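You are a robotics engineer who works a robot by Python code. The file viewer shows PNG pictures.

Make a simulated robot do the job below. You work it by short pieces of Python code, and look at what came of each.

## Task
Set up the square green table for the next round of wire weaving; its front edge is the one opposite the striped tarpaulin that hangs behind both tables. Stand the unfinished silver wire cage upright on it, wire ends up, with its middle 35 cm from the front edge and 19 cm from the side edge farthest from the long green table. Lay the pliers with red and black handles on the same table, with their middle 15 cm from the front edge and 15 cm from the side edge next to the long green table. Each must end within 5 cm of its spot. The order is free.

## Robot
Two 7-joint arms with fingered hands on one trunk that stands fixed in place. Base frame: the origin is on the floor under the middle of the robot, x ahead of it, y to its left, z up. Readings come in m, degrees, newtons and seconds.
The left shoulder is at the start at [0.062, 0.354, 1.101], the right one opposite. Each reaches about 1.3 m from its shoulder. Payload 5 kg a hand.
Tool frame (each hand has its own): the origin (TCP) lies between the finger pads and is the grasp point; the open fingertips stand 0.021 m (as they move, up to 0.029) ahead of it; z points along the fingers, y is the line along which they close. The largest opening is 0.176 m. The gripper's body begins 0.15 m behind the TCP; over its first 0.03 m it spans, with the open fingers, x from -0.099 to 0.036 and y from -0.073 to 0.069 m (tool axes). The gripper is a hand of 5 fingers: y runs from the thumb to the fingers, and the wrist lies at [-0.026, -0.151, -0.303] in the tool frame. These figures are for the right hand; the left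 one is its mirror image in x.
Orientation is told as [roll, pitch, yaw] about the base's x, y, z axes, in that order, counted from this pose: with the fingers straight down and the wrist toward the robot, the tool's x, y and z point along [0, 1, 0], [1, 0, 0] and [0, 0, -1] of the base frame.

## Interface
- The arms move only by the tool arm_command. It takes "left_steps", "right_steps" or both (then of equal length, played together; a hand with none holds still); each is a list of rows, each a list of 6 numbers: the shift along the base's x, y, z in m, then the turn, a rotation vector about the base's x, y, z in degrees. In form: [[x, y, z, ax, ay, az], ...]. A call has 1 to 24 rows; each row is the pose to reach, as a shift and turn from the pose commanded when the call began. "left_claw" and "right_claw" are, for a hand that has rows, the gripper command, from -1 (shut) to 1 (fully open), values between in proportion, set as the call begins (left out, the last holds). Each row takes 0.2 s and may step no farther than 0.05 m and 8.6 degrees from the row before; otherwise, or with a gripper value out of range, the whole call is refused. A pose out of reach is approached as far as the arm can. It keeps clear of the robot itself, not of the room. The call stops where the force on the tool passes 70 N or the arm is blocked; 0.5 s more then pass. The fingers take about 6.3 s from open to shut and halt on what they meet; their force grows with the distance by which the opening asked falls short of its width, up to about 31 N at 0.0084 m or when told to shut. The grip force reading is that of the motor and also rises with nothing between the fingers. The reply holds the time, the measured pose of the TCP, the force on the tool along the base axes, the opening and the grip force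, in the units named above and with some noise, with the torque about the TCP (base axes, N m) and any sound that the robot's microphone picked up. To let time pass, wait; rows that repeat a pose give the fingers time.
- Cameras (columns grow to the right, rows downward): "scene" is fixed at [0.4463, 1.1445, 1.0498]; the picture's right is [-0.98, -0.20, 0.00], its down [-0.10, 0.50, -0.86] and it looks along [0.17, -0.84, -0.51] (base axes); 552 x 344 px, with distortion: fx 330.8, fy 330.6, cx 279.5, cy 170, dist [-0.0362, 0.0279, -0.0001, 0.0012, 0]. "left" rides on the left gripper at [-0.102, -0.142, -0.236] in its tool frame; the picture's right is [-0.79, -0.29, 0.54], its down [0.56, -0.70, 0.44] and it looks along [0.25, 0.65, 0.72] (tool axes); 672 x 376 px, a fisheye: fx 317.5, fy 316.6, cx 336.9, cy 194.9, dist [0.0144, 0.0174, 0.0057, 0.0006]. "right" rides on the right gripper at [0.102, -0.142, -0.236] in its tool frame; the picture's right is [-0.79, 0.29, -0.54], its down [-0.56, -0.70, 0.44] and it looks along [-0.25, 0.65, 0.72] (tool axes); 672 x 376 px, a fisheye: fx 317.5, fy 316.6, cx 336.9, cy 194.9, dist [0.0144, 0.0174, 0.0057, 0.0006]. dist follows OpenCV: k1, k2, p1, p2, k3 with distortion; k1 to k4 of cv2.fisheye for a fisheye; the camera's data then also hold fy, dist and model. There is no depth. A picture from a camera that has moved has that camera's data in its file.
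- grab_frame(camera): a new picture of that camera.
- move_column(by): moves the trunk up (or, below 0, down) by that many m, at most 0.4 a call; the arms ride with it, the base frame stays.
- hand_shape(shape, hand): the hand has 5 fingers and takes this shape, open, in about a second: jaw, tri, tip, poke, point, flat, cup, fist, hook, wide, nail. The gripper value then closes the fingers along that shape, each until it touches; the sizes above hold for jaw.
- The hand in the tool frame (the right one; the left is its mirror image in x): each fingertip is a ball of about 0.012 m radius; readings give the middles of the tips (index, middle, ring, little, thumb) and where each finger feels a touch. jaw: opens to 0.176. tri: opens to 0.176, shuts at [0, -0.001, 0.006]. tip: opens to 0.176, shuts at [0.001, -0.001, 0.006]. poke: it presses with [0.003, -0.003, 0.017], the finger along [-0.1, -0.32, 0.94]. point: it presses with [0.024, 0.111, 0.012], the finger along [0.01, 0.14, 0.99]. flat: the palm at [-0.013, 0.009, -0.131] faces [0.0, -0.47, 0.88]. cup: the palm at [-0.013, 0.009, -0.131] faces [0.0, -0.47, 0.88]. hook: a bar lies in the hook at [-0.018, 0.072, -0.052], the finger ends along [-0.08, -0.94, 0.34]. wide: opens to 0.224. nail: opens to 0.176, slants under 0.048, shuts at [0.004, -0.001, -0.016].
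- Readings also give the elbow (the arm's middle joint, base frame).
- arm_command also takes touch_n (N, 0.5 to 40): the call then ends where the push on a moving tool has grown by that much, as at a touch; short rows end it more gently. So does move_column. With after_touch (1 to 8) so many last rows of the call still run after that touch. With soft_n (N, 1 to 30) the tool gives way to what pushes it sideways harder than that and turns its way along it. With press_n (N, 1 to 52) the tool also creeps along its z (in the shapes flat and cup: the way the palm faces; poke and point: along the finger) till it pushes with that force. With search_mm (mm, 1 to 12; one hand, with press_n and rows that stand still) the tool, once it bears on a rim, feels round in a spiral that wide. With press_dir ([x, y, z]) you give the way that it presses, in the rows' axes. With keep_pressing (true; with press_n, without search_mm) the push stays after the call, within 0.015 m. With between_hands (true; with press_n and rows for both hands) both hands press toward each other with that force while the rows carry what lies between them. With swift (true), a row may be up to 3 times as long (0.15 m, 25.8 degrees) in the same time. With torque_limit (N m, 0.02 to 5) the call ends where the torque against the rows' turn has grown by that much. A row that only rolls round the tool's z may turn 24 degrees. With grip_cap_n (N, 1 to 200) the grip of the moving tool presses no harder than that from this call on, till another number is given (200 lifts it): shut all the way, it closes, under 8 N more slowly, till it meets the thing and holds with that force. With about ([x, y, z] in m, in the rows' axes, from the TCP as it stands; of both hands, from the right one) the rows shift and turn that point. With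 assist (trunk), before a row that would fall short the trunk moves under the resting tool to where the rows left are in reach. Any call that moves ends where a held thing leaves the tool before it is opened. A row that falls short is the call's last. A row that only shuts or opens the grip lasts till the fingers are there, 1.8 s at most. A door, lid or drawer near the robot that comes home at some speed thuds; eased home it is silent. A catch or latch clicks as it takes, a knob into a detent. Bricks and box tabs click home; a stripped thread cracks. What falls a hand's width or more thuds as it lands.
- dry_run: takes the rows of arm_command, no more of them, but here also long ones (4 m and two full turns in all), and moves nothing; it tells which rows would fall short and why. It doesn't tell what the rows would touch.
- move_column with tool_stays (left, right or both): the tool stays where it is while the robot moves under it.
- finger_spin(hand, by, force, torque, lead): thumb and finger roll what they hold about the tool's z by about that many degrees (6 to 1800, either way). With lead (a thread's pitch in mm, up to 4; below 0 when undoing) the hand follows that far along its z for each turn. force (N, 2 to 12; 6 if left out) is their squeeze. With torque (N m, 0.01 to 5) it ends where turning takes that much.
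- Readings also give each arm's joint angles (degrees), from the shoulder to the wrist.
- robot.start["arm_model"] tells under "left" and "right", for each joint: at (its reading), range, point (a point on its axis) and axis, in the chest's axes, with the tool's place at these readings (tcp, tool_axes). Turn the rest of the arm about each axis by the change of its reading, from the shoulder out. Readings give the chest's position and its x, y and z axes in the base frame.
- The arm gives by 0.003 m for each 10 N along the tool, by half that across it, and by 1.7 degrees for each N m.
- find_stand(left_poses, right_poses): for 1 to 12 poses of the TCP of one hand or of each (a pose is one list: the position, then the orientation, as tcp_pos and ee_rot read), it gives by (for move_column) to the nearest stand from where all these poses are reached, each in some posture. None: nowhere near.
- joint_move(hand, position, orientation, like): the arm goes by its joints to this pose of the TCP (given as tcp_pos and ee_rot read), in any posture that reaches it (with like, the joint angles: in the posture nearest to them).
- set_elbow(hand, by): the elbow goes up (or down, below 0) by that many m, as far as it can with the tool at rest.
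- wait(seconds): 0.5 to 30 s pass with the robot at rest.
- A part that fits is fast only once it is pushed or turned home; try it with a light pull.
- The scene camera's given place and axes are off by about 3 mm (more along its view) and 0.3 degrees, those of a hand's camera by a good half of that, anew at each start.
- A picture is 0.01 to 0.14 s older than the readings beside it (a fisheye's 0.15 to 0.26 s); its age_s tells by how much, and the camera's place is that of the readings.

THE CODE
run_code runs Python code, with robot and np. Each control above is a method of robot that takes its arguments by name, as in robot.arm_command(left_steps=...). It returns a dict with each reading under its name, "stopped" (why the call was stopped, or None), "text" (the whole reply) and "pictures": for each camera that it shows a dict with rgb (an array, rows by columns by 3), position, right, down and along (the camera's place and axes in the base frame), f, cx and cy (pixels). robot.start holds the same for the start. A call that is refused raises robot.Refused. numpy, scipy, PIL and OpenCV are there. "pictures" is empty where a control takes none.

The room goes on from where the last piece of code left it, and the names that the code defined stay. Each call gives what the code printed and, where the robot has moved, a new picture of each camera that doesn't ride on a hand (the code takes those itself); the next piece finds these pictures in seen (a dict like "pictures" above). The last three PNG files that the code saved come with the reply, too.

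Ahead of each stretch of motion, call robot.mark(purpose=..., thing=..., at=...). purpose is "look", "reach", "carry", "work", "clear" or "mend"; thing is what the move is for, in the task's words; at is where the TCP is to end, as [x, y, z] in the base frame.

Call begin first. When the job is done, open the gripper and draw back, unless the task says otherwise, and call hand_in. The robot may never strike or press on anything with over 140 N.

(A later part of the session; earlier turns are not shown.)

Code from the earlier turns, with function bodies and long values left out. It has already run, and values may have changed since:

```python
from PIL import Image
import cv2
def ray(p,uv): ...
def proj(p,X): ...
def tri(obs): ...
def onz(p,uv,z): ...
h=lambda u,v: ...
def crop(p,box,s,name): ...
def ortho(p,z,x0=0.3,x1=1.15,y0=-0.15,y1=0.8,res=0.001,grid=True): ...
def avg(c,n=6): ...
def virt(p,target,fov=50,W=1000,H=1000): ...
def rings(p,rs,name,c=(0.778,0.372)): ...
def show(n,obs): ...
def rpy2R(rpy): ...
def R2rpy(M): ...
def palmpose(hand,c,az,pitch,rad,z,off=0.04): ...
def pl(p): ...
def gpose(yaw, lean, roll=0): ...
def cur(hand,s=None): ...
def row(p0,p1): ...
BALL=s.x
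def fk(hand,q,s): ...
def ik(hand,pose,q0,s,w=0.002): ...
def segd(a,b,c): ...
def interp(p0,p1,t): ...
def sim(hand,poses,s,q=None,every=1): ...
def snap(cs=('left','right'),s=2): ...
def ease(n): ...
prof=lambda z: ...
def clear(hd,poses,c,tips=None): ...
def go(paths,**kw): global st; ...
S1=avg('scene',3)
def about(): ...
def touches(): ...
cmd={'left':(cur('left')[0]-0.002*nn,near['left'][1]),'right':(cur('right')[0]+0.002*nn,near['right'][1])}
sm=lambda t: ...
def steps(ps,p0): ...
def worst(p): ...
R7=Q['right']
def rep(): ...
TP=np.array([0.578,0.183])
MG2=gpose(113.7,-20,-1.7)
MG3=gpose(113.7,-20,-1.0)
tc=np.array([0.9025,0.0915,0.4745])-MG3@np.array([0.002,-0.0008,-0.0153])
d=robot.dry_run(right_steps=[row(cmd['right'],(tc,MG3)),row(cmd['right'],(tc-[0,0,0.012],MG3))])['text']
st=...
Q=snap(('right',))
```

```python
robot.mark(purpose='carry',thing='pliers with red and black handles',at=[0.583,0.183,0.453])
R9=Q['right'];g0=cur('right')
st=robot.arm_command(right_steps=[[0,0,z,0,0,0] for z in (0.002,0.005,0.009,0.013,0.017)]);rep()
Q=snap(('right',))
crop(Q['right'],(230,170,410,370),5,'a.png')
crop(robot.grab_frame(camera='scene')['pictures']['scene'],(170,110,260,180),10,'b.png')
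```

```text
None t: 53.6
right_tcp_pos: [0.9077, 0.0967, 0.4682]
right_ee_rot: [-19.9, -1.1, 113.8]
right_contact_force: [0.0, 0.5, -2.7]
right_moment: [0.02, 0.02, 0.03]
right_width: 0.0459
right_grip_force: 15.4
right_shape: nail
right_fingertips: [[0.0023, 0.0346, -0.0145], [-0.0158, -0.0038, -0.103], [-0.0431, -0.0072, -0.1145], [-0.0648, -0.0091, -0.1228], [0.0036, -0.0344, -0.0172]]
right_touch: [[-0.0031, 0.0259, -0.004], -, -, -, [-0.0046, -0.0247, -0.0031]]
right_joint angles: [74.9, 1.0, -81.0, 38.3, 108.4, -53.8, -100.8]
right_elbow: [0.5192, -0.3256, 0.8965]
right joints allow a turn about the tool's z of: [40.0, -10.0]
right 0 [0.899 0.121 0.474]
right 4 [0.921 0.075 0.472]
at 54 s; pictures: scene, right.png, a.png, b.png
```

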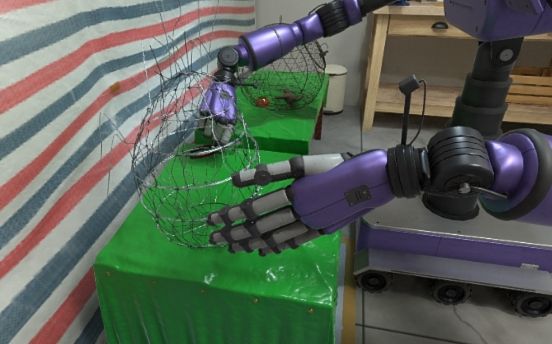

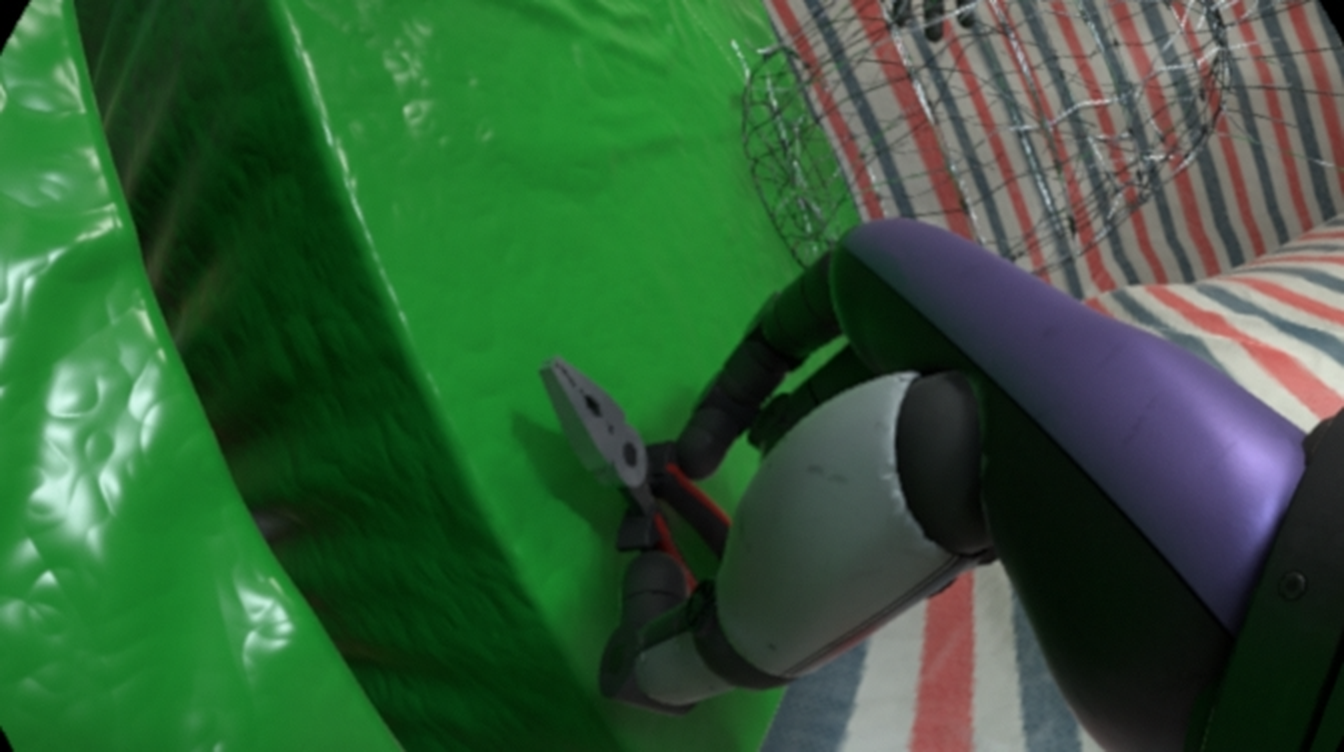

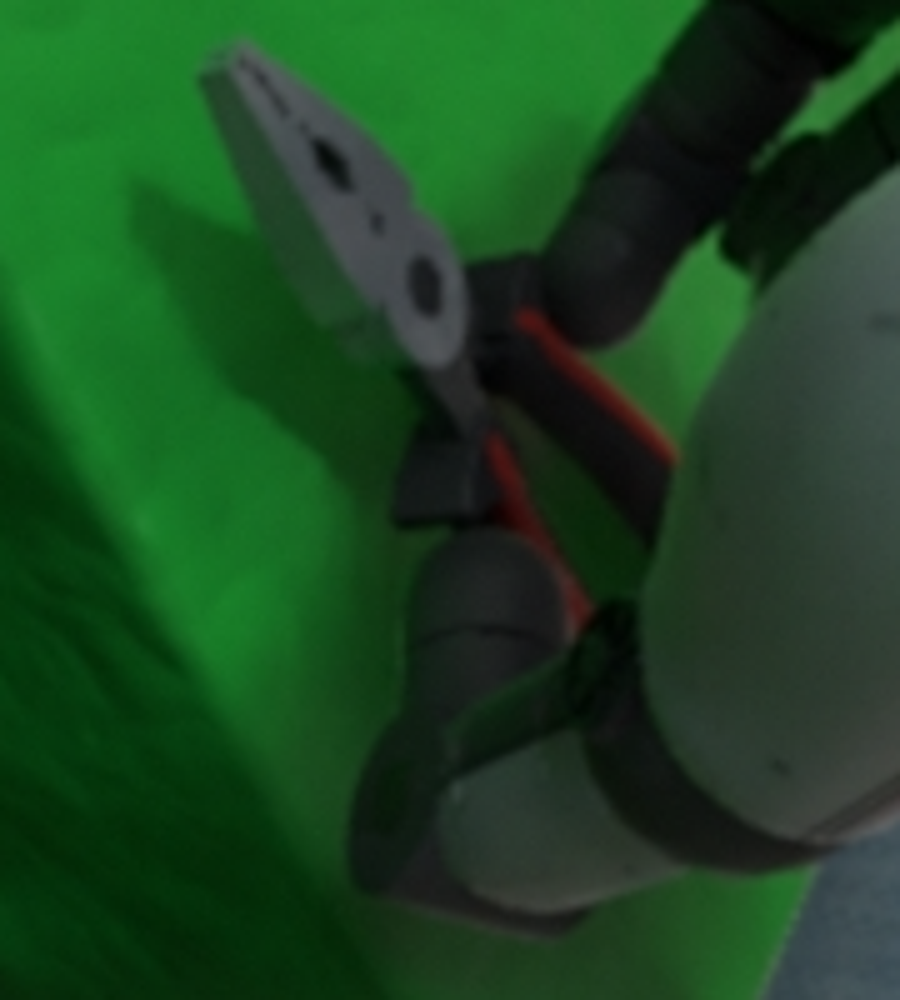

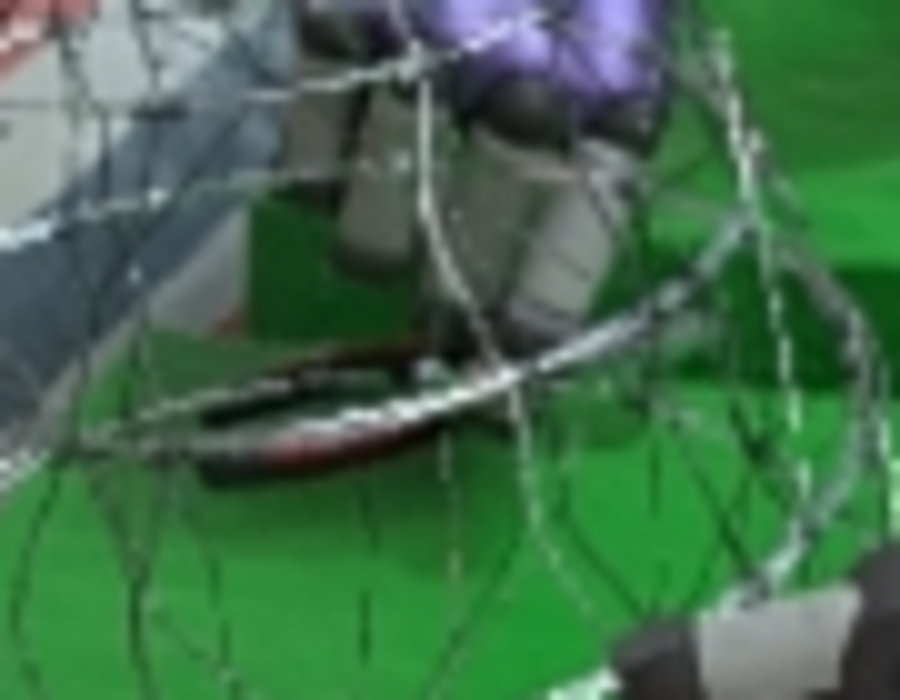

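```python
cmd['right']=(cur('right')[0]+[0,0,0.0005],MG3)
VS1=virt(S1,[0.778,0.372,0.72],45,1000,1100)
o,d=ray(VS1,(920,328));HK=o+d*((BALL[:3]-o)@d);print('hook',HK)
def carry(yaw,N=22):
    end=(np.array([0.578,0.183,0.49]),gpose(yaw,-3,-1.0));ps=[]
    for i,t in enumerate(ease(N)):
        s_=(i+1)/N
        p=cmd['right'][0]+(end[0]-cmd['right'][0])*t
        p[2]=cmd['right'][0][2]+(0.50-cmd['right'][0][2])*np.sin(min(1,s_/0.35)*np.pi/2)-0.01*sm((s_-0.7)/0.3)
        ps.append((p,gpose(113.7+(yaw-113.7)*t,-20+17*min(1,t*1.6),-1.0)))
    return ps
for yaw in (113.7,90,65):
    ps=carry(yaw);print(yaw,[round(float(worst(p)),3) for p in ps[3::4]])
    sim('right',ps,st,every=4)
    print(robot.dry_run(right_steps=[row(cmd['right'],p) for p in ps+[(ps[-1][0]-[0,0,0.045],ps[-1][1])]])['text'][:200])
```

```text
hook [ 0.56286009 -0.51439027  0.74459993]
113.7 [0.13, 0.134, 0.141, 0.142, 0.142]
right 3 [ 76.   2. -83.  44. 107. -55. -93.] err 0.000 elb [ 0.52 -0.34  0.9 ] wr [ 0.87 -0.06  0.79] ball 0.135
right 7 [ 77.   5. -86.  54. 106. -55. -81.] err 0.000 elb [ 0.52 -0.36  0.91] wr [ 0.83 -0.03  0.8 ] ball 0.142
right 11 [ 77.   5. -90.  62. 105. -56. -70.] err 0.000 elb [ 0.52 -0.36  0.91] wr [0.79 0.   0.8 ] ball 0.152
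right 15 [ 77.   7. -93.  73. 101. -52. -60.] err 0.000 elb [ 0.52 -0.38  0.91] wr [0.72 0.03 0.8 ] ball 0.155
right 19 [ 77.   8. -96.  80.  96. -48. -52.] err 0.000 elb [ 0.52 -0.39  0.9 ] wr [0.67 0.04 0.79] ball 0.156
every row is in reach
right fingertips at the last pose, as now bent (base frame): [[0.561, 0.212, 0.459], [0.589, 0.181, 0.547], [0.616, 0.188, 0.561], [0.636, 0.195, 0.57], [0.589, 0.148, 0.46]]
90 [0.126, 0.126, 0.13, 0.134, 0.138]
right 3 [ 76.   3. -84.  47. 106. -52. -89.] err 0.000 elb [ 0.52 -0.35  0.9 ] wr [ 0.87 -0.06  0.79] ball 0.131
right 7 [ 77.   7. -89.  60. 102. -49. -70.] err 0.000 elb [ 0.52 -0.38  0.91] wr [ 0.81 -0.03  0.8 ] ball 0.136
right 11 [ 78.   9. -93.  70.  98. -46. -51.] err 0.000 elb [ 0.53 -0.39  0.92] wr [ 0.75 -0.01  0.8 ] ball 0.145
right 15 [ 79.  11. -98.  82.  86. -40. -29.] err 0.000 elb [ 0.53 -0.41  0.92] wr [0.67 0.01 0.8 ] ball 0.155
right 19 [  79.   11. -101.   90.   72.  -38.  -11.] err 0.000 elb [ 0.52 -0.41  0.92] wr [0.61 0.02 0.79] ball 0.157
every row is in reach
right fingertips at the last pose, as now bent (base frame): [[0.575, 0.216, 0.459], [0.588, 0.176, 0.547], [0.615, 0.172, 0.561], [0.637, 0.171, 0.57], [0.574, 0.147, 0.46]]
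65 [0.122, 0.121, 0.127, 0.136, 0.14]
right 3 [ 76.   5. -85.  49. 105. -49. -84.] err 0.000 elb [ 0.52 -0.36  0.9 ] wr [ 0.86 -0.06  0.79] ball 0.128
right 7 [ 78.   9. -92.  65.  97. -43. -56.] err 0.000 elb [ 0.53 -0.4   0.92] wr [ 0.79 -0.03  0.8 ] ball 0.136
right 11 [ 80.  11. -98.  77.  84. -38. -24.] err 0.000 elb [ 0.53 -0.41  0.93] wr [ 0.71 -0.01  0.8 ] ball 0.149
right 15 [ 77.  13. -98.  90.  58. -41.  10.] err 0.000 elb [ 0.52 -0.43  0.91] wr [0.62 0.01 0.8 ] ball 0.151
right 19 [ 72.  12. -95.  98.  41. -50.  29.] err 0.000 elb [ 0.5  -0.42  0.86] wr [0.54 0.03 0.79] ball 0.143
every row is in reach
right fingertips at the last pose, as now bent (base frame): [[0.589, 0.215, 0.459], [0.584, 0.173, 0.547], [0.607, 0.158, 0.561], [0.626, 0.147, 0.57], [0.56, 0.152, 0.46]]
at 54 s; pictures: scene
```

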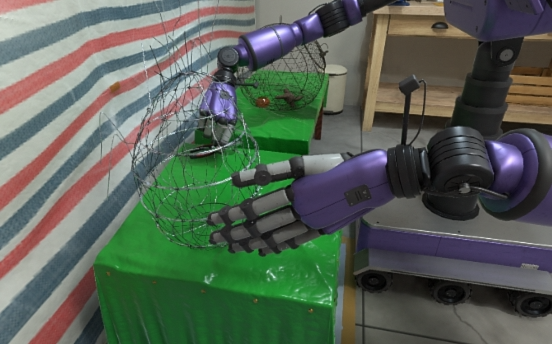

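```python
ps=carry(102,22)
st=robot.arm_command(right_steps=[row(cmd['right'],p) for p in ps]);rep()
cmd['right']=ps[-1] if st['stopped'] is None else cur('right')
Q=snap(('right','left'))
S2=robot.grab_frame(camera='scene')['pictures']['scene']
crop(S2,(220,90,360,200),7,'b.png')
```

```text
stopped in row 15 (right hand): the held thing left the tool; the commanded pose is now the measured one t: 57.0
right_tcp_pos: [0.6754, 0.1575, 0.5003]
right_ee_rot: [-3.3, -0.9, 105.4]
right_contact_force: [0.6, 0.3, 1.1]
right_moment: [0.0, 0.14, 0.08]
right_width: 0.017
right_grip_force: 0.0
right_shape: nail
right_fingertips: [[0.004, 0.0214, -0.0141], [-0.0149, -0.0071, -0.0831], [-0.0435, -0.012, -0.0969], [-0.0635, -0.0135, -0.1077], [0.0035, -0.0217, -0.0175]]
right_joint angles: [79.1, 9.4, -95.1, 76.4, 97.2, -46.4, -49.3]
right_elbow: [0.5254, -0.3993, 0.9231]
right joints allow a turn about the tool's z of: [20.0, -70.0]
stopped in row 15 (right hand): the held thing left the tool; the commanded pose is now the measured one
at 58 s; pictures: scene, right.png, left.png, b.png
```

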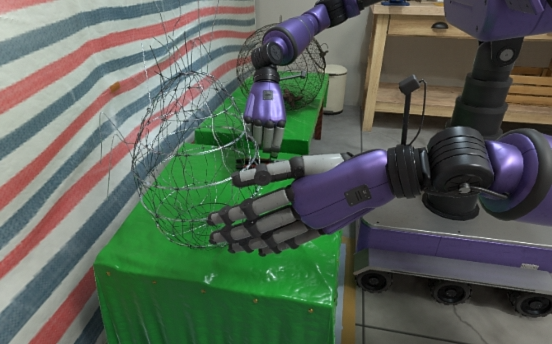

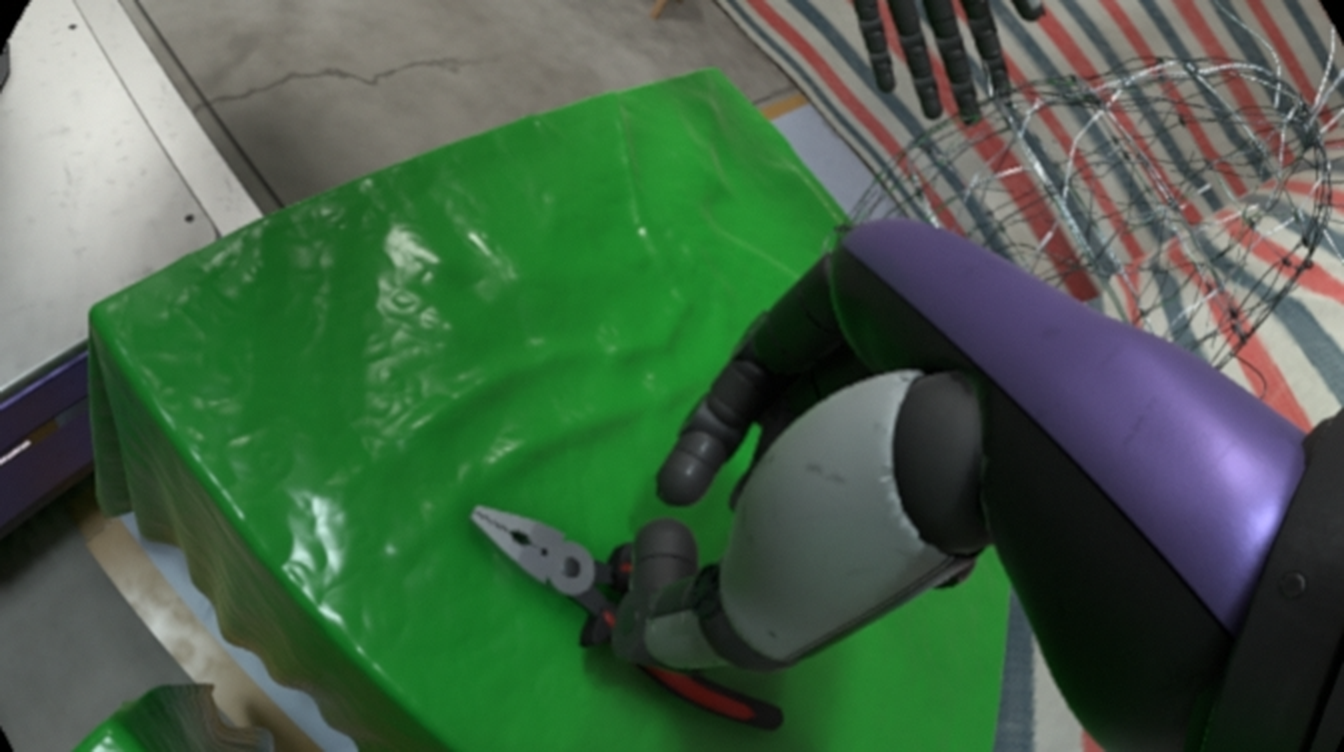

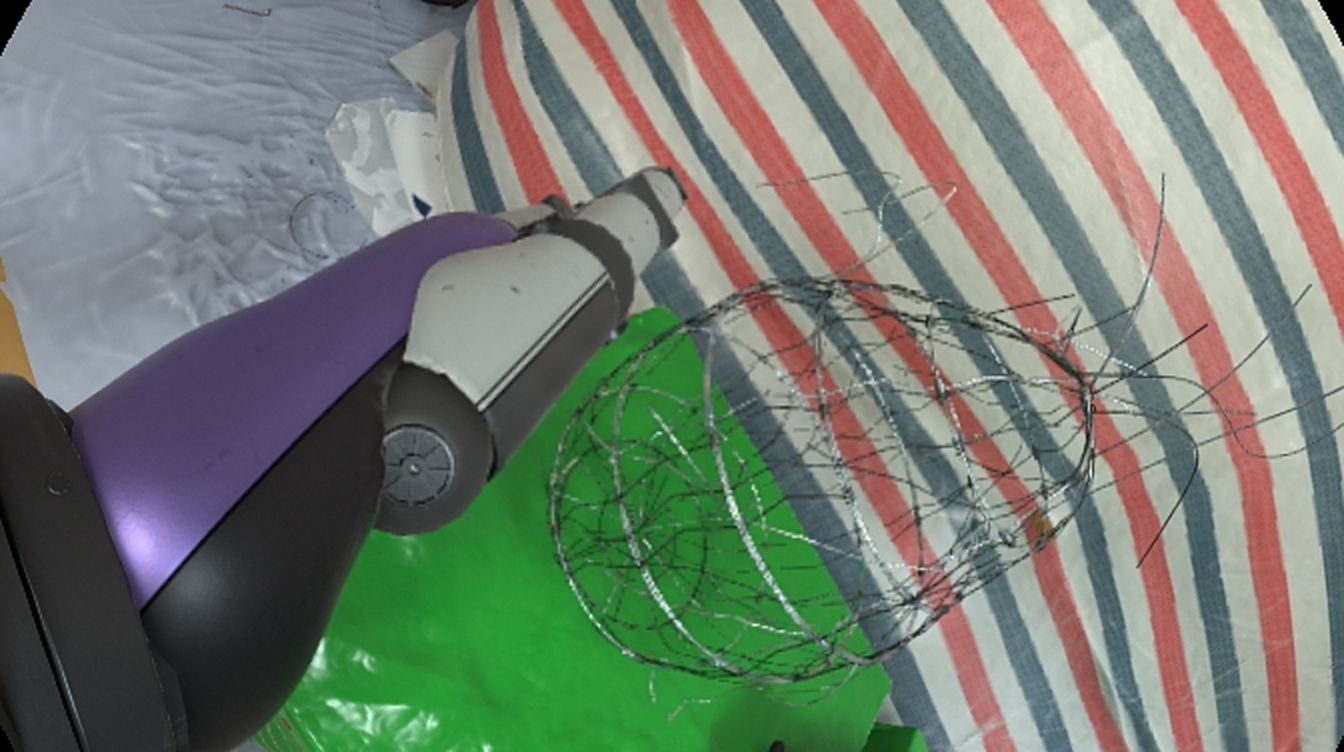

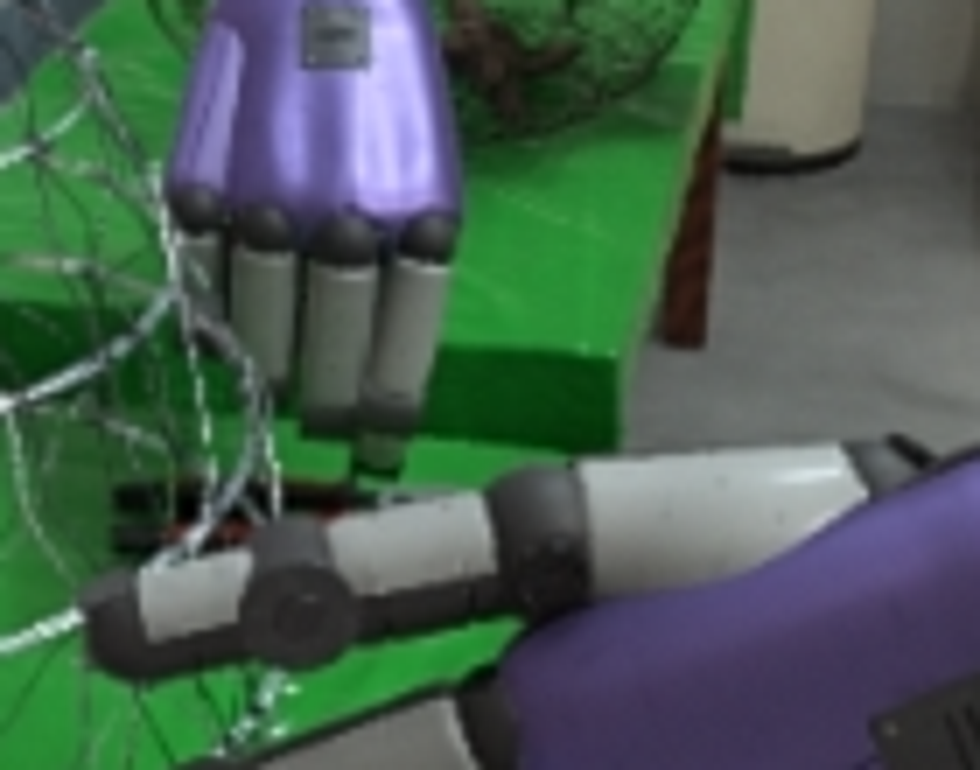

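```python
R10=avg('right',3)
Image.fromarray(ortho(R10,0.462,0.58,0.86,0.03,0.25,0.0003)).save('a.png')
Image.fromarray(ortho(R10,0.4515)).save('b.png')
tip=onz(R10,h(474,511),0.463);pv=onz(R10,h(572,567),0.464);print(tip,pv,np.degrees(np.arctan2(*(pv-tip)[1::-1])))
print('handle end',onz(R10,h(783,719),0.460),'guard',onz(R10,h(597,642),0.464))
tip0=onz(R7,h(443,438),0.463);pv0=onz(R7,h(519,507),0.464);print(np.degrees(np.arctan2(*(pv0-tip0)[1::-1])))
```

```text
[0.614  0.1103 0.463 ] [0.665  0.1268 0.464 ] 17.92791976200722
handle end [0.819  0.1519 0.46  ] guard [0.6974 0.1078 0.464 ]
24.050298529605158
at 58 s; pictures: a.png, b.png
```

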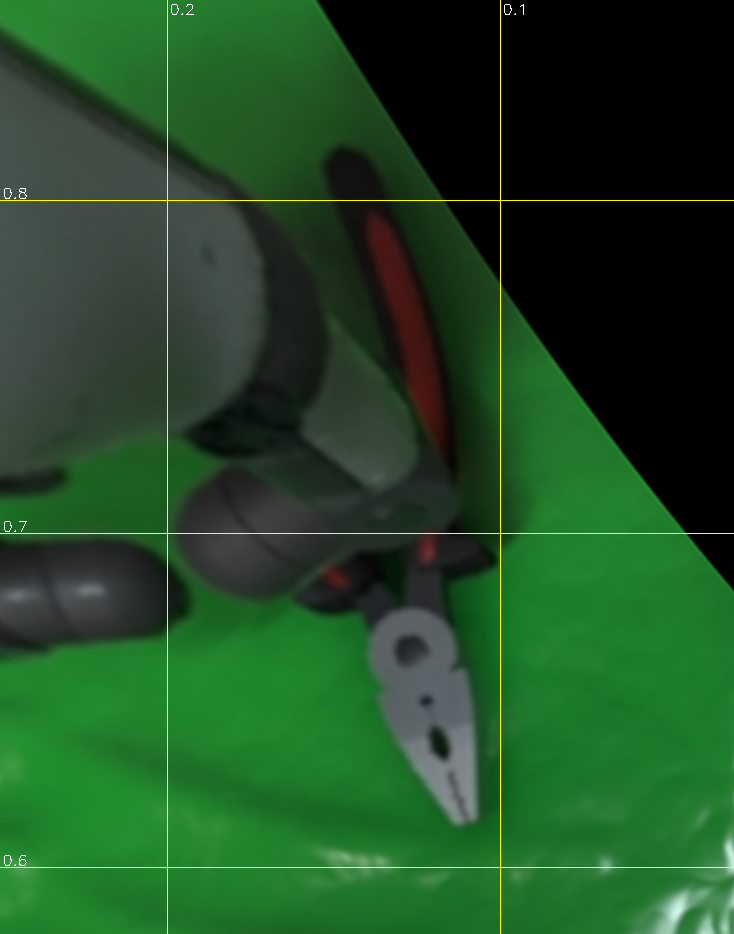

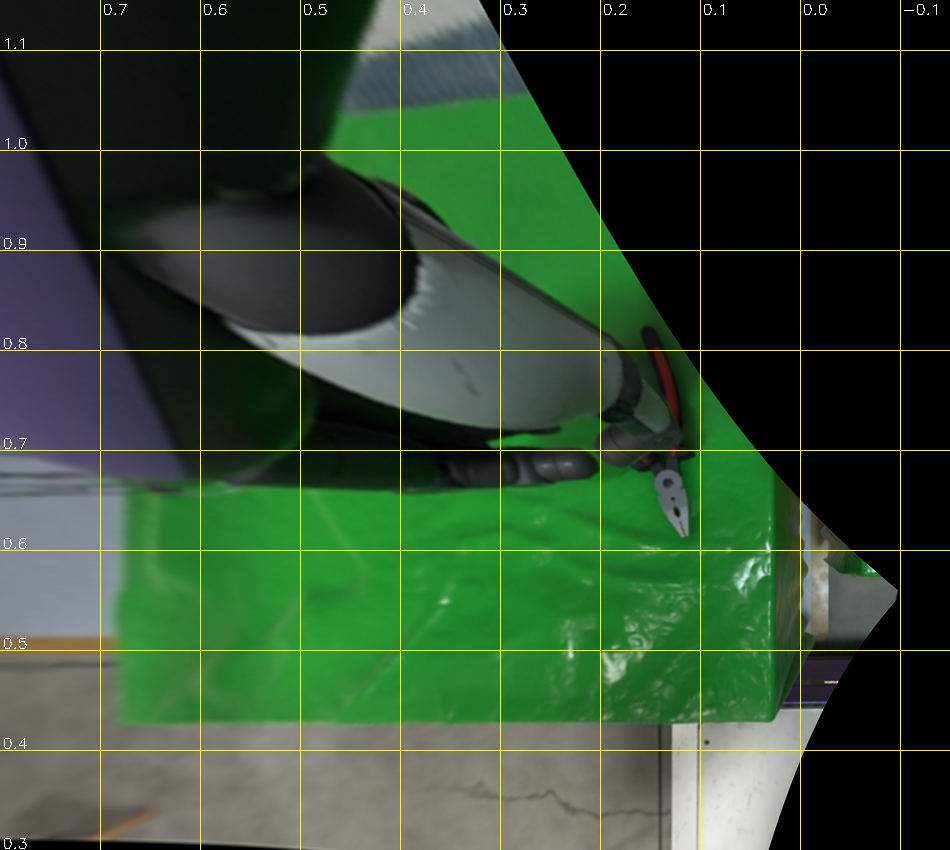

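```python
MG4=gpose(107.8,0,-1.3)
ax=np.array([np.cos(np.radians(17.9)),np.sin(np.radians(17.9)),0])
bm=pv+0.0445*ax;bm[2]=0.470
tc=bm-MG4@np.array([0.0025,-0.001,-0.0154]);print(tc)
robot.mark(purpose='mend',thing='pliers with red and black handles',at=[float(v) for v in tc-[0,0,0.005]])
hi=(tc+[0,0,0.018],MG4)
ps=[interp(cmd['right'],hi,t) for t in ease(8)]
st=robot.arm_command(right_steps=[row(cmd['right'],p) for p in ps],right_claw=-0.44);rep()
cmd['right']=hi
Q=snap(('right',))
im=ortho(Q['right'],0.462,0.58,0.86,0.03,0.25,0.0003)
p,M=cur('right')
for i in (0,4):
    X=p+M@np.array(st['right_fingertips'][i]);print(X);cv2.circle(im,(int((0.25-X[1])/0.0003),int((0.86-X[0])/0.0003)),40,(0,255,255),1)
Image.fromarray(im).save('a.png')
```

```text
[0.70931385 0.14252615 0.45462665]
None t: 59.7
right_tcp_pos: [0.7084, 0.141, 0.4717]
right_ee_rot: [0.2, -1.4, 107.7]
right_contact_force: [0.2, -0.1, 0.5]
right_moment: [-0.06, -0.02, 0.02]
right_width: 0.0484
right_grip_force: 0.0
right_shape: nail
right_fingertips: [[0.0018, 0.0371, -0.0143], [-0.0149, -0.0071, -0.0831], [-0.0435, -0.012, -0.0969], [-0.0632, -0.0147, -0.1079], [0.0024, -0.039, -0.0151]]
right_joint angles: [75.9, 6.0, -90.8, 63.5, 104.0, -53.9, -62.7]
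right_elbow: [0.5228, -0.3701, 0.9004]
right joints allow a turn about the tool's z of: [30.0, -40.0]
[0.69556278 0.17546813 0.48690836]
[0.71812982 0.10279199 0.48585092]
at 60 s; pictures: scene, right.png, a.png
```

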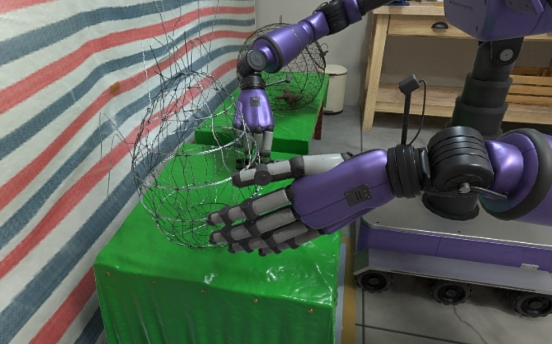

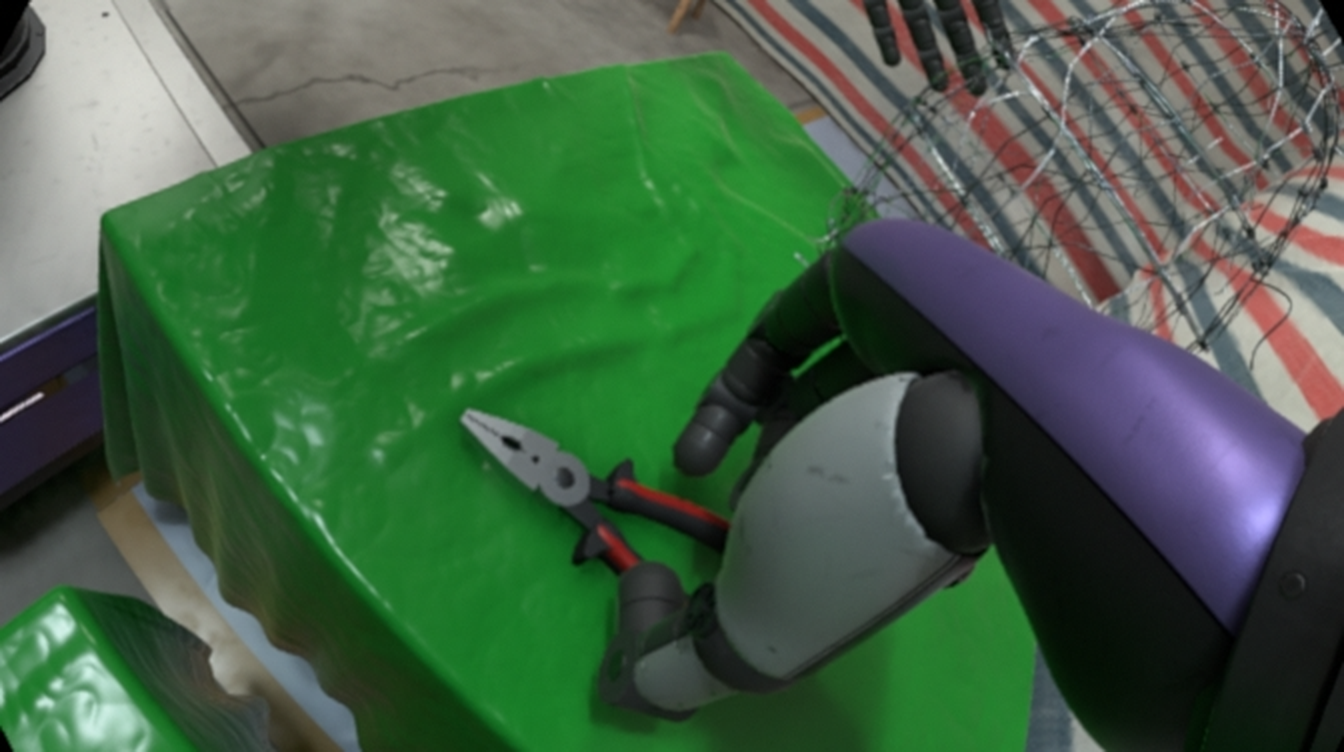

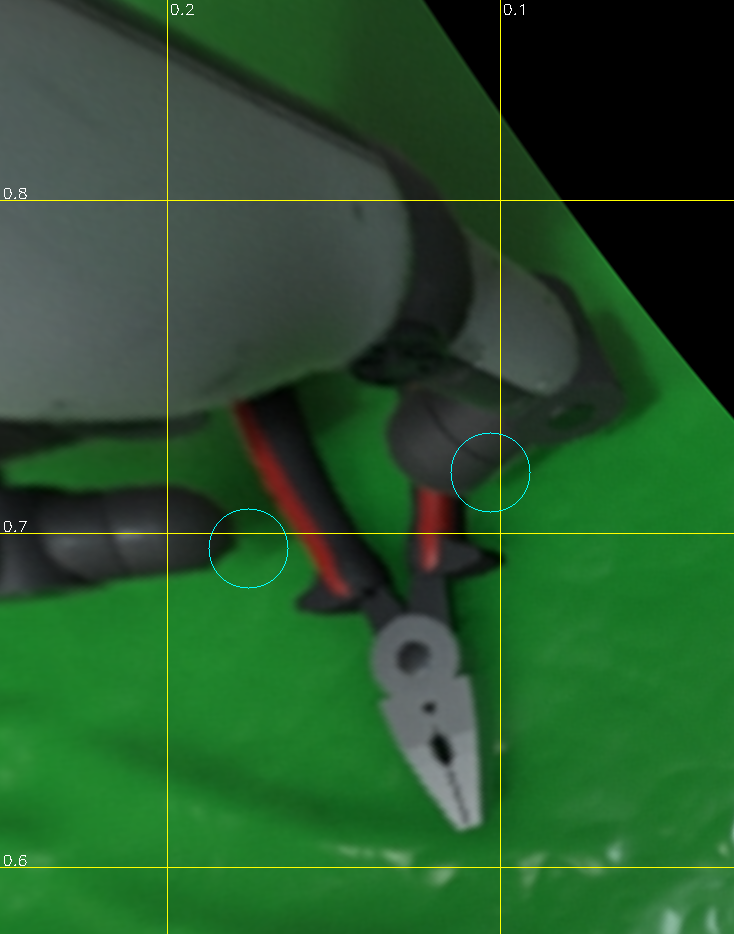

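```python
dx,dy=-0.0025,-0.0005
st=robot.arm_command(right_steps=[[dx,dy,z,0,0,0] for z in (-0.004,-0.011,-0.017,-0.021)])
st=robot.arm_command(right_steps=[[0.]*6]*6,press_n=3.5);rep()
if st.get('right_touch') is not None:
    st=robot.arm_command(right_steps=[[0.]*6]*4,press_n=3.5,right_claw=-1,grip_cap_n=15);rep()
Q=snap(('right',))
crop(Q['right'],(230,170,410,370),5,'a.png')
```

```text
None t: 62.4
right_tcp_pos: [0.7058, 0.1414, 0.4512]
right_ee_rot: [0.3, -1.4, 107.6]
right_contact_force: [-0.5, -0.7, 3.9]
right_mean force: [-0.18, -0.43, 3.07]
right_moment: [-0.01, 0.04, 0.04]
right_width: 0.0491
right_grip_force: 0.1
right_shape: nail
right_fingertips: [[0.0018, 0.0371, -0.0143], [-0.0149, -0.0071, -0.0831], [-0.0435, -0.012, -0.0969], [-0.0632, -0.0147, -0.1079], [0.0024, -0.039, -0.0151]]
right_touch: [[0.0079, 0.0321, 0.0017], -, -, -, [0.0119, -0.0319, -0.0008]]
right_joint angles: [74.8, 5.4, -91.7, 62.0, 104.4, -52.7, -64.2]
right_elbow: [0.5158, -0.3642, 0.8899]
right joints allow a turn about the tool's z of: [30.0, -30.0]
right 0 [0.689 0.17  0.45 ]
right 4 [0.704 0.107 0.451]
None t: 64.4
right_tcp_pos: [0.7066, 0.1418, 0.4484]
right_ee_rot: [0.2, -1.4, 107.6]
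right_contact_force: [-0.5, -0.9, 3.3]
right_mean force: [0.43, -0.77, 3.67]
right_moment: [0.07, 0.02, 0.02]
right_width: 0.0417
right_grip_force: 14.5
right_shape: nail
right_fingertips: [[0.0029, 0.033, -0.015], [-0.0145, -0.0041, -0.1026], [-0.0438, -0.0084, -0.114], [-0.0649, -0.0084, -0.1248], [0.0029, -0.0346, -0.0172]]
right_touch: [[0.0018, 0.0259, -0.0108], -, -, -, [0.0004, -0.0243, -0.014]]
right_joint angles: [74.7, 5.4, -91.7, 61.8, 104.4, -52.6, -64.4]
right_elbow: [0.5154, -0.3638, 0.8869]
right joints allow a turn about the tool's z of: [30.0, -30.0]
right 0 [0.697 0.166 0.46 ]
right 4 [0.714 0.118 0.462]
at 64 s; pictures: scene, right.png, a.png
```

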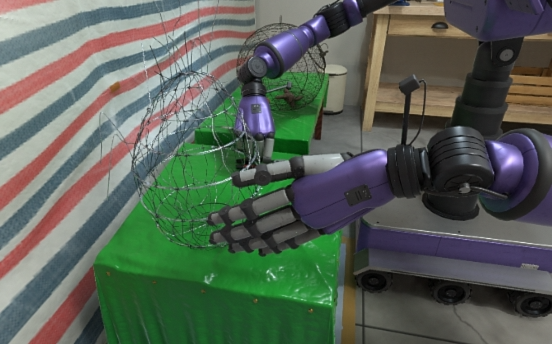

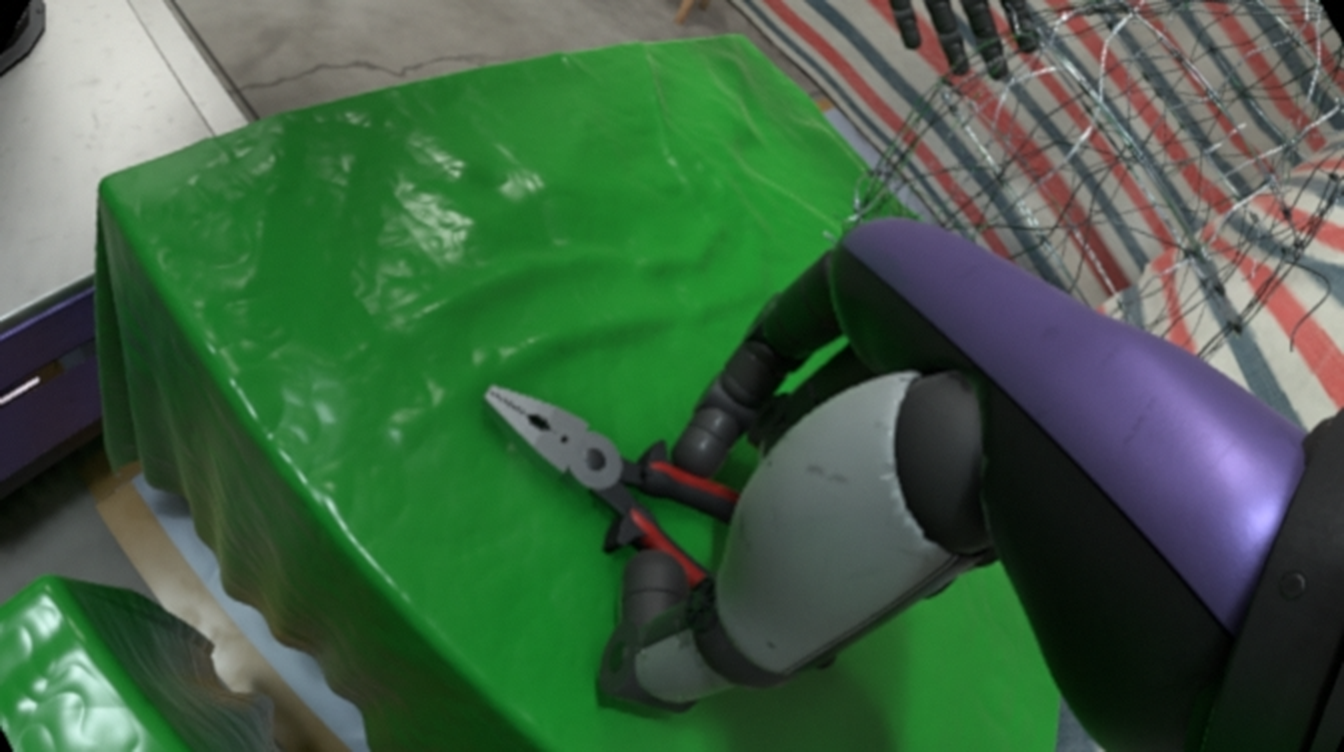

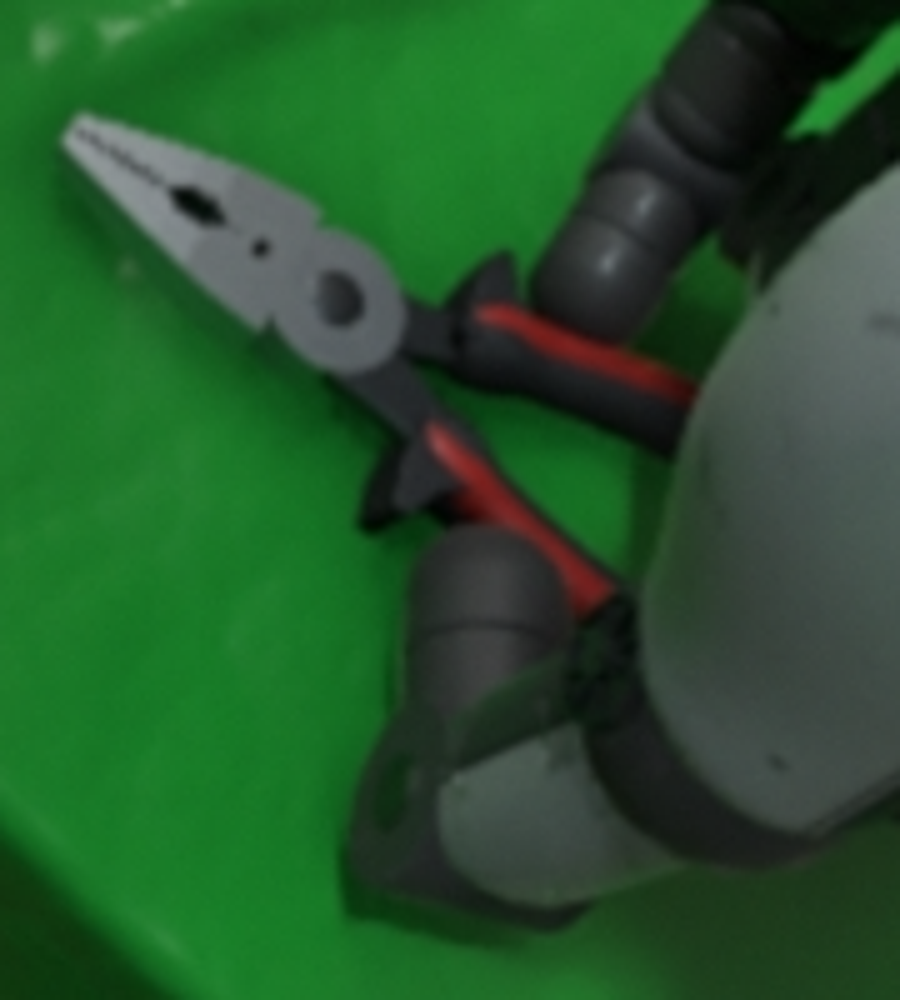

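```python
R11=Q['right'];g0=cur('right')
tip=onz(R11,h(488,391),0.463);pv=onz(R11,h(596,459),0.464);ax=(pv-tip)*[1,1,0];ax/=np.linalg.norm(ax)
midp=tip+0.103*ax;print(tip,pv,midp)
Dp=np.r_[TP-midp[:2],0]
robot.mark(purpose='carry',thing='pliers with red and black handles',at=[float(v) for v in g0[0]+Dp])
st=robot.arm_command(right_steps=[[0,0,z,0,0,0] for z in (0.002,0.005,0.008,0.010)]);rep()
if st['stopped'] is None and st['right_grip_force']>10:
    st=robot.arm_command(right_steps=[[float(Dp[0]*t),float(Dp[1]*t),0,0,0,0] for t in ease(11)]);rep()
Q=snap(('right',))
crop(Q['right'],(230,170,410,370),5,'a.png')
```

```text
[0.6139 0.1111 0.463 ] [0.6644 0.1279 0.464 ] [0.71163372 0.14361339 0.463     ]
None t: 65.7
right_tcp_pos: [0.7066, 0.1411, 0.4572]
right_ee_rot: [0.2, -1.4, 107.6]
right_contact_force: [-1.0, 0.5, -2.0]
right_moment: [-0.03, -0.02, -0.02]
right_width: 0.0401
right_grip_force: 15.1
right_shape: nail
right_fingertips: [[0.0029, 0.033, -0.015], [-0.0145, -0.0041, -0.1026], [-0.0438, -0.0084, -0.114], [-0.0649, -0.0084, -0.1248], [0.0029, -0.0346, -0.0172]]
right_touch: [[0.0013, 0.0245, -0.0121], -, -, -, [0.0002, -0.0239, -0.0131]]
right_joint angles: [75.2, 5.8, -91.5, 63.0, 104.0, -52.9, -63.3]
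right_elbow: [0.5174, -0.3673, 0.8928]
right joints allow a turn about the tool's z of: [30.0, -40.0]
right 0 [0.698 0.164 0.47 ]
right 4 [0.714 0.118 0.47 ]
None t: 68.1
right_tcp_pos: [0.5731, 0.1801, 0.456]
right_ee_rot: [-0.1, -1.5, 107.8]
right_contact_force: [-0.5, -0.2, -2.8]
right_moment: [-0.07, -0.09, -0.02]
right_width: 0.0399
right_grip_force: 15.0
right_shape: nail
right_fingertips: [[0.0029, 0.033, -0.015], [-0.0145, -0.0041, -0.1026], [-0.0438, -0.0084, -0.114], [-0.0649, -0.0084, -0.1248], [0.0029, -0.0346, -0.0172]]
right_touch: [[0.001, 0.0245, -0.0105], -, -, -, [-0.0004, -0.0237, -0.0115]]
right_joint angles: [75.4, 8.3, -98.6, 82.2, 92.3, -43.6, -42.8]
right_elbow: [0.5133, -0.388, 0.8891]
right joints allow a turn about the tool's z of: [150.0, -80.0]
right 0 [0.565 0.203 0.467]
right 4 [0.581 0.157 0.467]
at 68 s; pictures: scene, right.png, a.png
```

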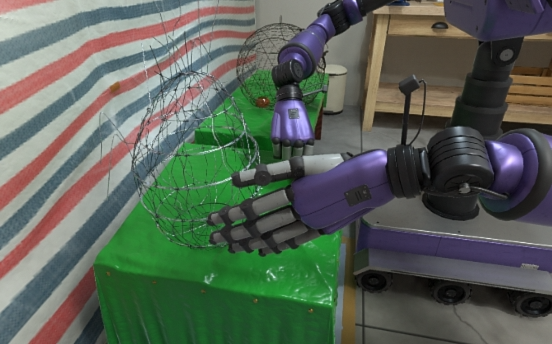

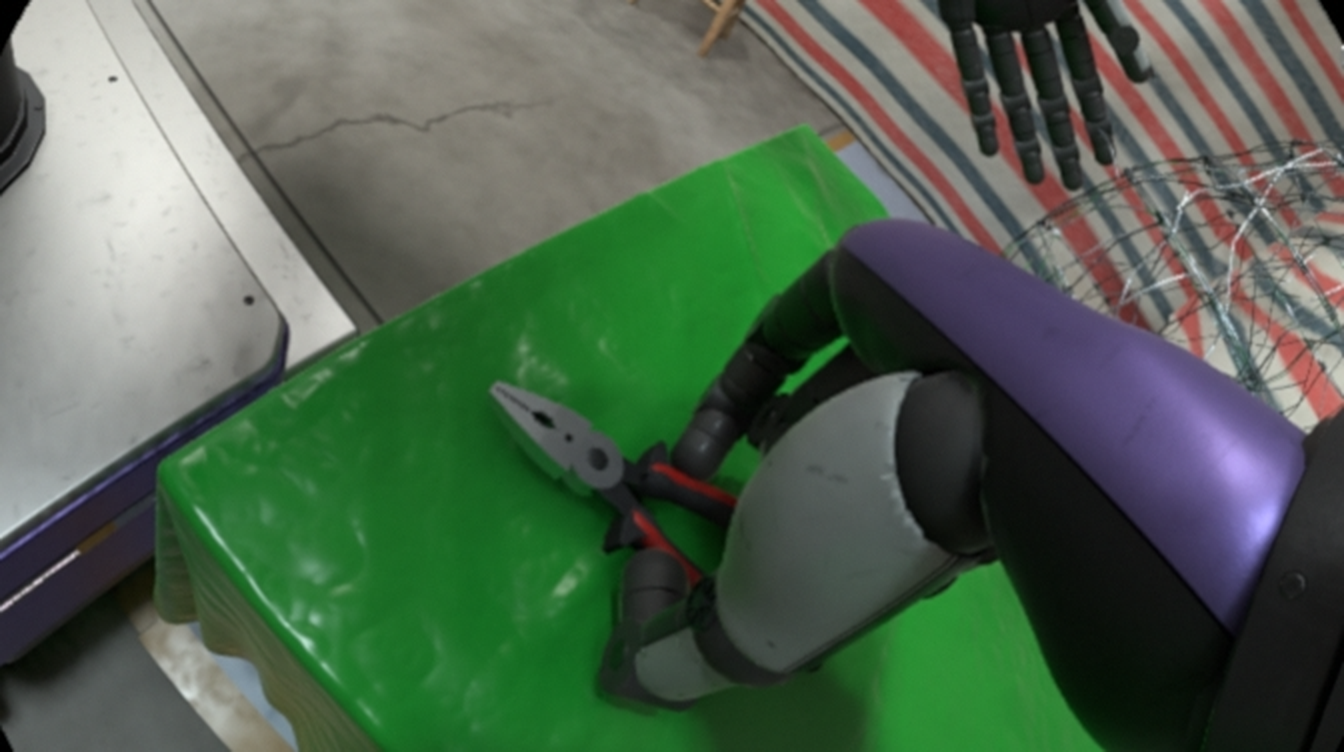

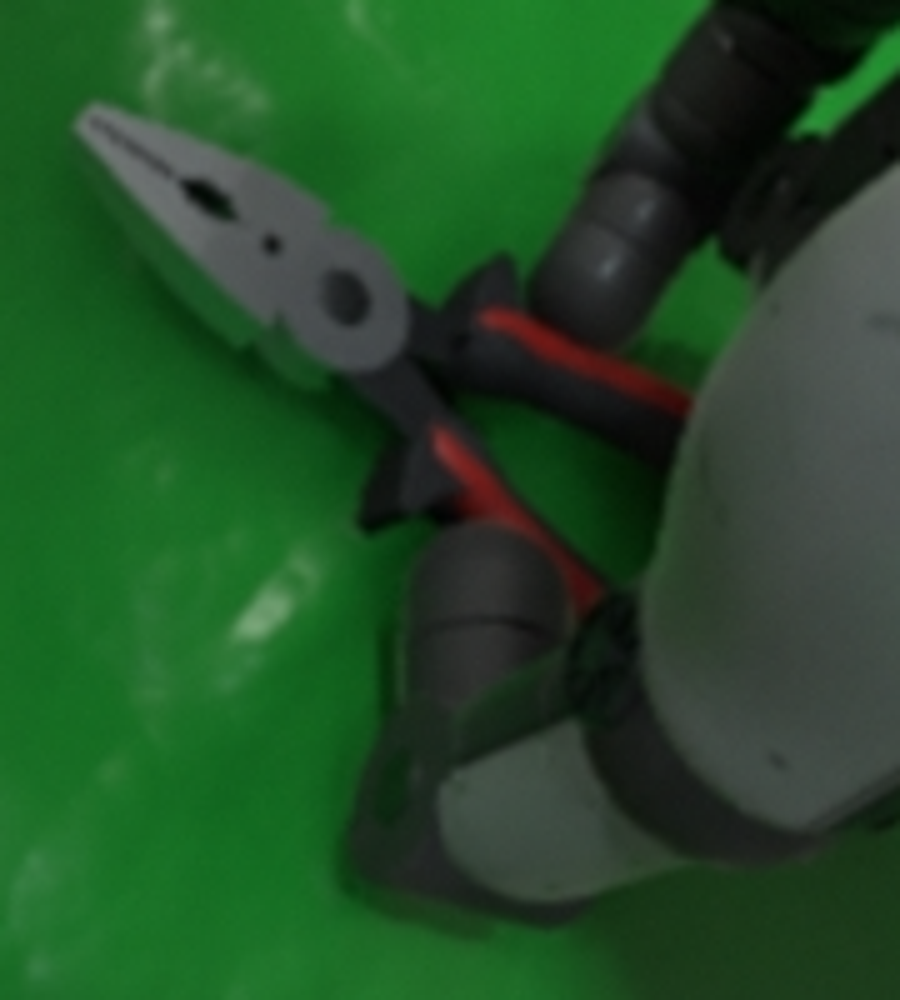

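```python
st=robot.arm_command(right_steps=[[0,0,z,0,0,0] for z in (-0.002,-0.004,-0.0055,-0.0062)]);rep()
robot.mark(purpose='clear',thing='pliers with red and black handles',at=[0.56,0.16,0.63])
st=robot.arm_command(right_steps=[[0.]*6],right_claw=-0.445);rep()
if st['right_grip_force']<2:
    st=robot.arm_command(right_steps=[[0,0,z,0,0,0] for z in (0.004,0.012,0.025,0.04)]);rep()
Q=snap(('right',))
```

```text
None t: 69.3
right_tcp_pos: [0.5726, 0.181, 0.4498]
right_ee_rot: [0.0, -1.7, 108.1]
right_contact_force: [-0.1, -0.2, -1.4]
right_moment: [0.03, -0.04, -0.02]
right_width: 0.0402
right_grip_force: 15.2
right_shape: nail
right_fingertips: [[0.0029, 0.033, -0.015], [-0.0145, -0.0041, -0.1026], [-0.0438, -0.0084, -0.114], [-0.0649, -0.0084, -0.1248], [0.0029, -0.0346, -0.0172]]
right_touch: [[0.001, 0.0246, -0.0113], -, -, -, [-0.0019, -0.0237, -0.0116]]
right_joint angles: [74.9, 8.2, -98.4, 81.6, 92.6, -43.7, -43.7]
right_elbow: [0.5142, -0.3887, 0.8865]
right joints allow a turn about the tool's z of: [150.0, -80.0]
right 0 [0.564 0.204 0.462]
right 4 [0.582 0.159 0.461]
None t: 70.6
right_tcp_pos: [0.5724, 0.181, 0.4497]
right_ee_rot: [0.0, -1.7, 108.1]
right_contact_force: [0.4, -0.3, 0.0]
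right_mean force: [0.12, 0.02, -0.34]
right_moment: [0.0, -0.01, 0.01]
right_width: 0.049
right_grip_force: 0.1
right_shape: nail
right_fingertips: [[0.0011, 0.0369, -0.0139], [-0.0141, -0.007, -0.0865], [-0.0434, -0.0108, -0.1041], [-0.0647, -0.0146, -0.1143], [0.0023, -0.0376, -0.0144]]
right_joint angles: [74.8, 8.1, -98.4, 81.5, 92.6, -43.7, -43.7]
right_elbow: [0.5142, -0.3887, 0.8865]
right joints allow a turn about the tool's z of: [150.0, -80.0]
None t: 71.9
right_tcp_pos: [0.5737, 0.1803, 0.4899]
right_ee_rot: [-0.3, -1.3, 107.8]
right_contact_force: [-0.5, 0.1, -0.2]
right_moment: [-0.01, 0.02, 0.02]
right_width: 0.049
right_grip_force: 0.0
right_shape: nail
right_fingertips: [[0.0011, 0.0369, -0.0139], [-0.0143, -0.0061, -0.0832], [-0.0442, -0.0111, -0.0964], [-0.0632, -0.0145, -0.1076], [0.0021, -0.0384, -0.0161]]
right_joint angles: [78.1, 9.1, -98.3, 85.4, 92.2, -44.5, -39.6]
right_elbow: [0.5219, -0.3978, 0.913]
right joints allow a turn about the tool's z of: [140.0, -90.0]
at 72 s; pictures: scene, right.png
```

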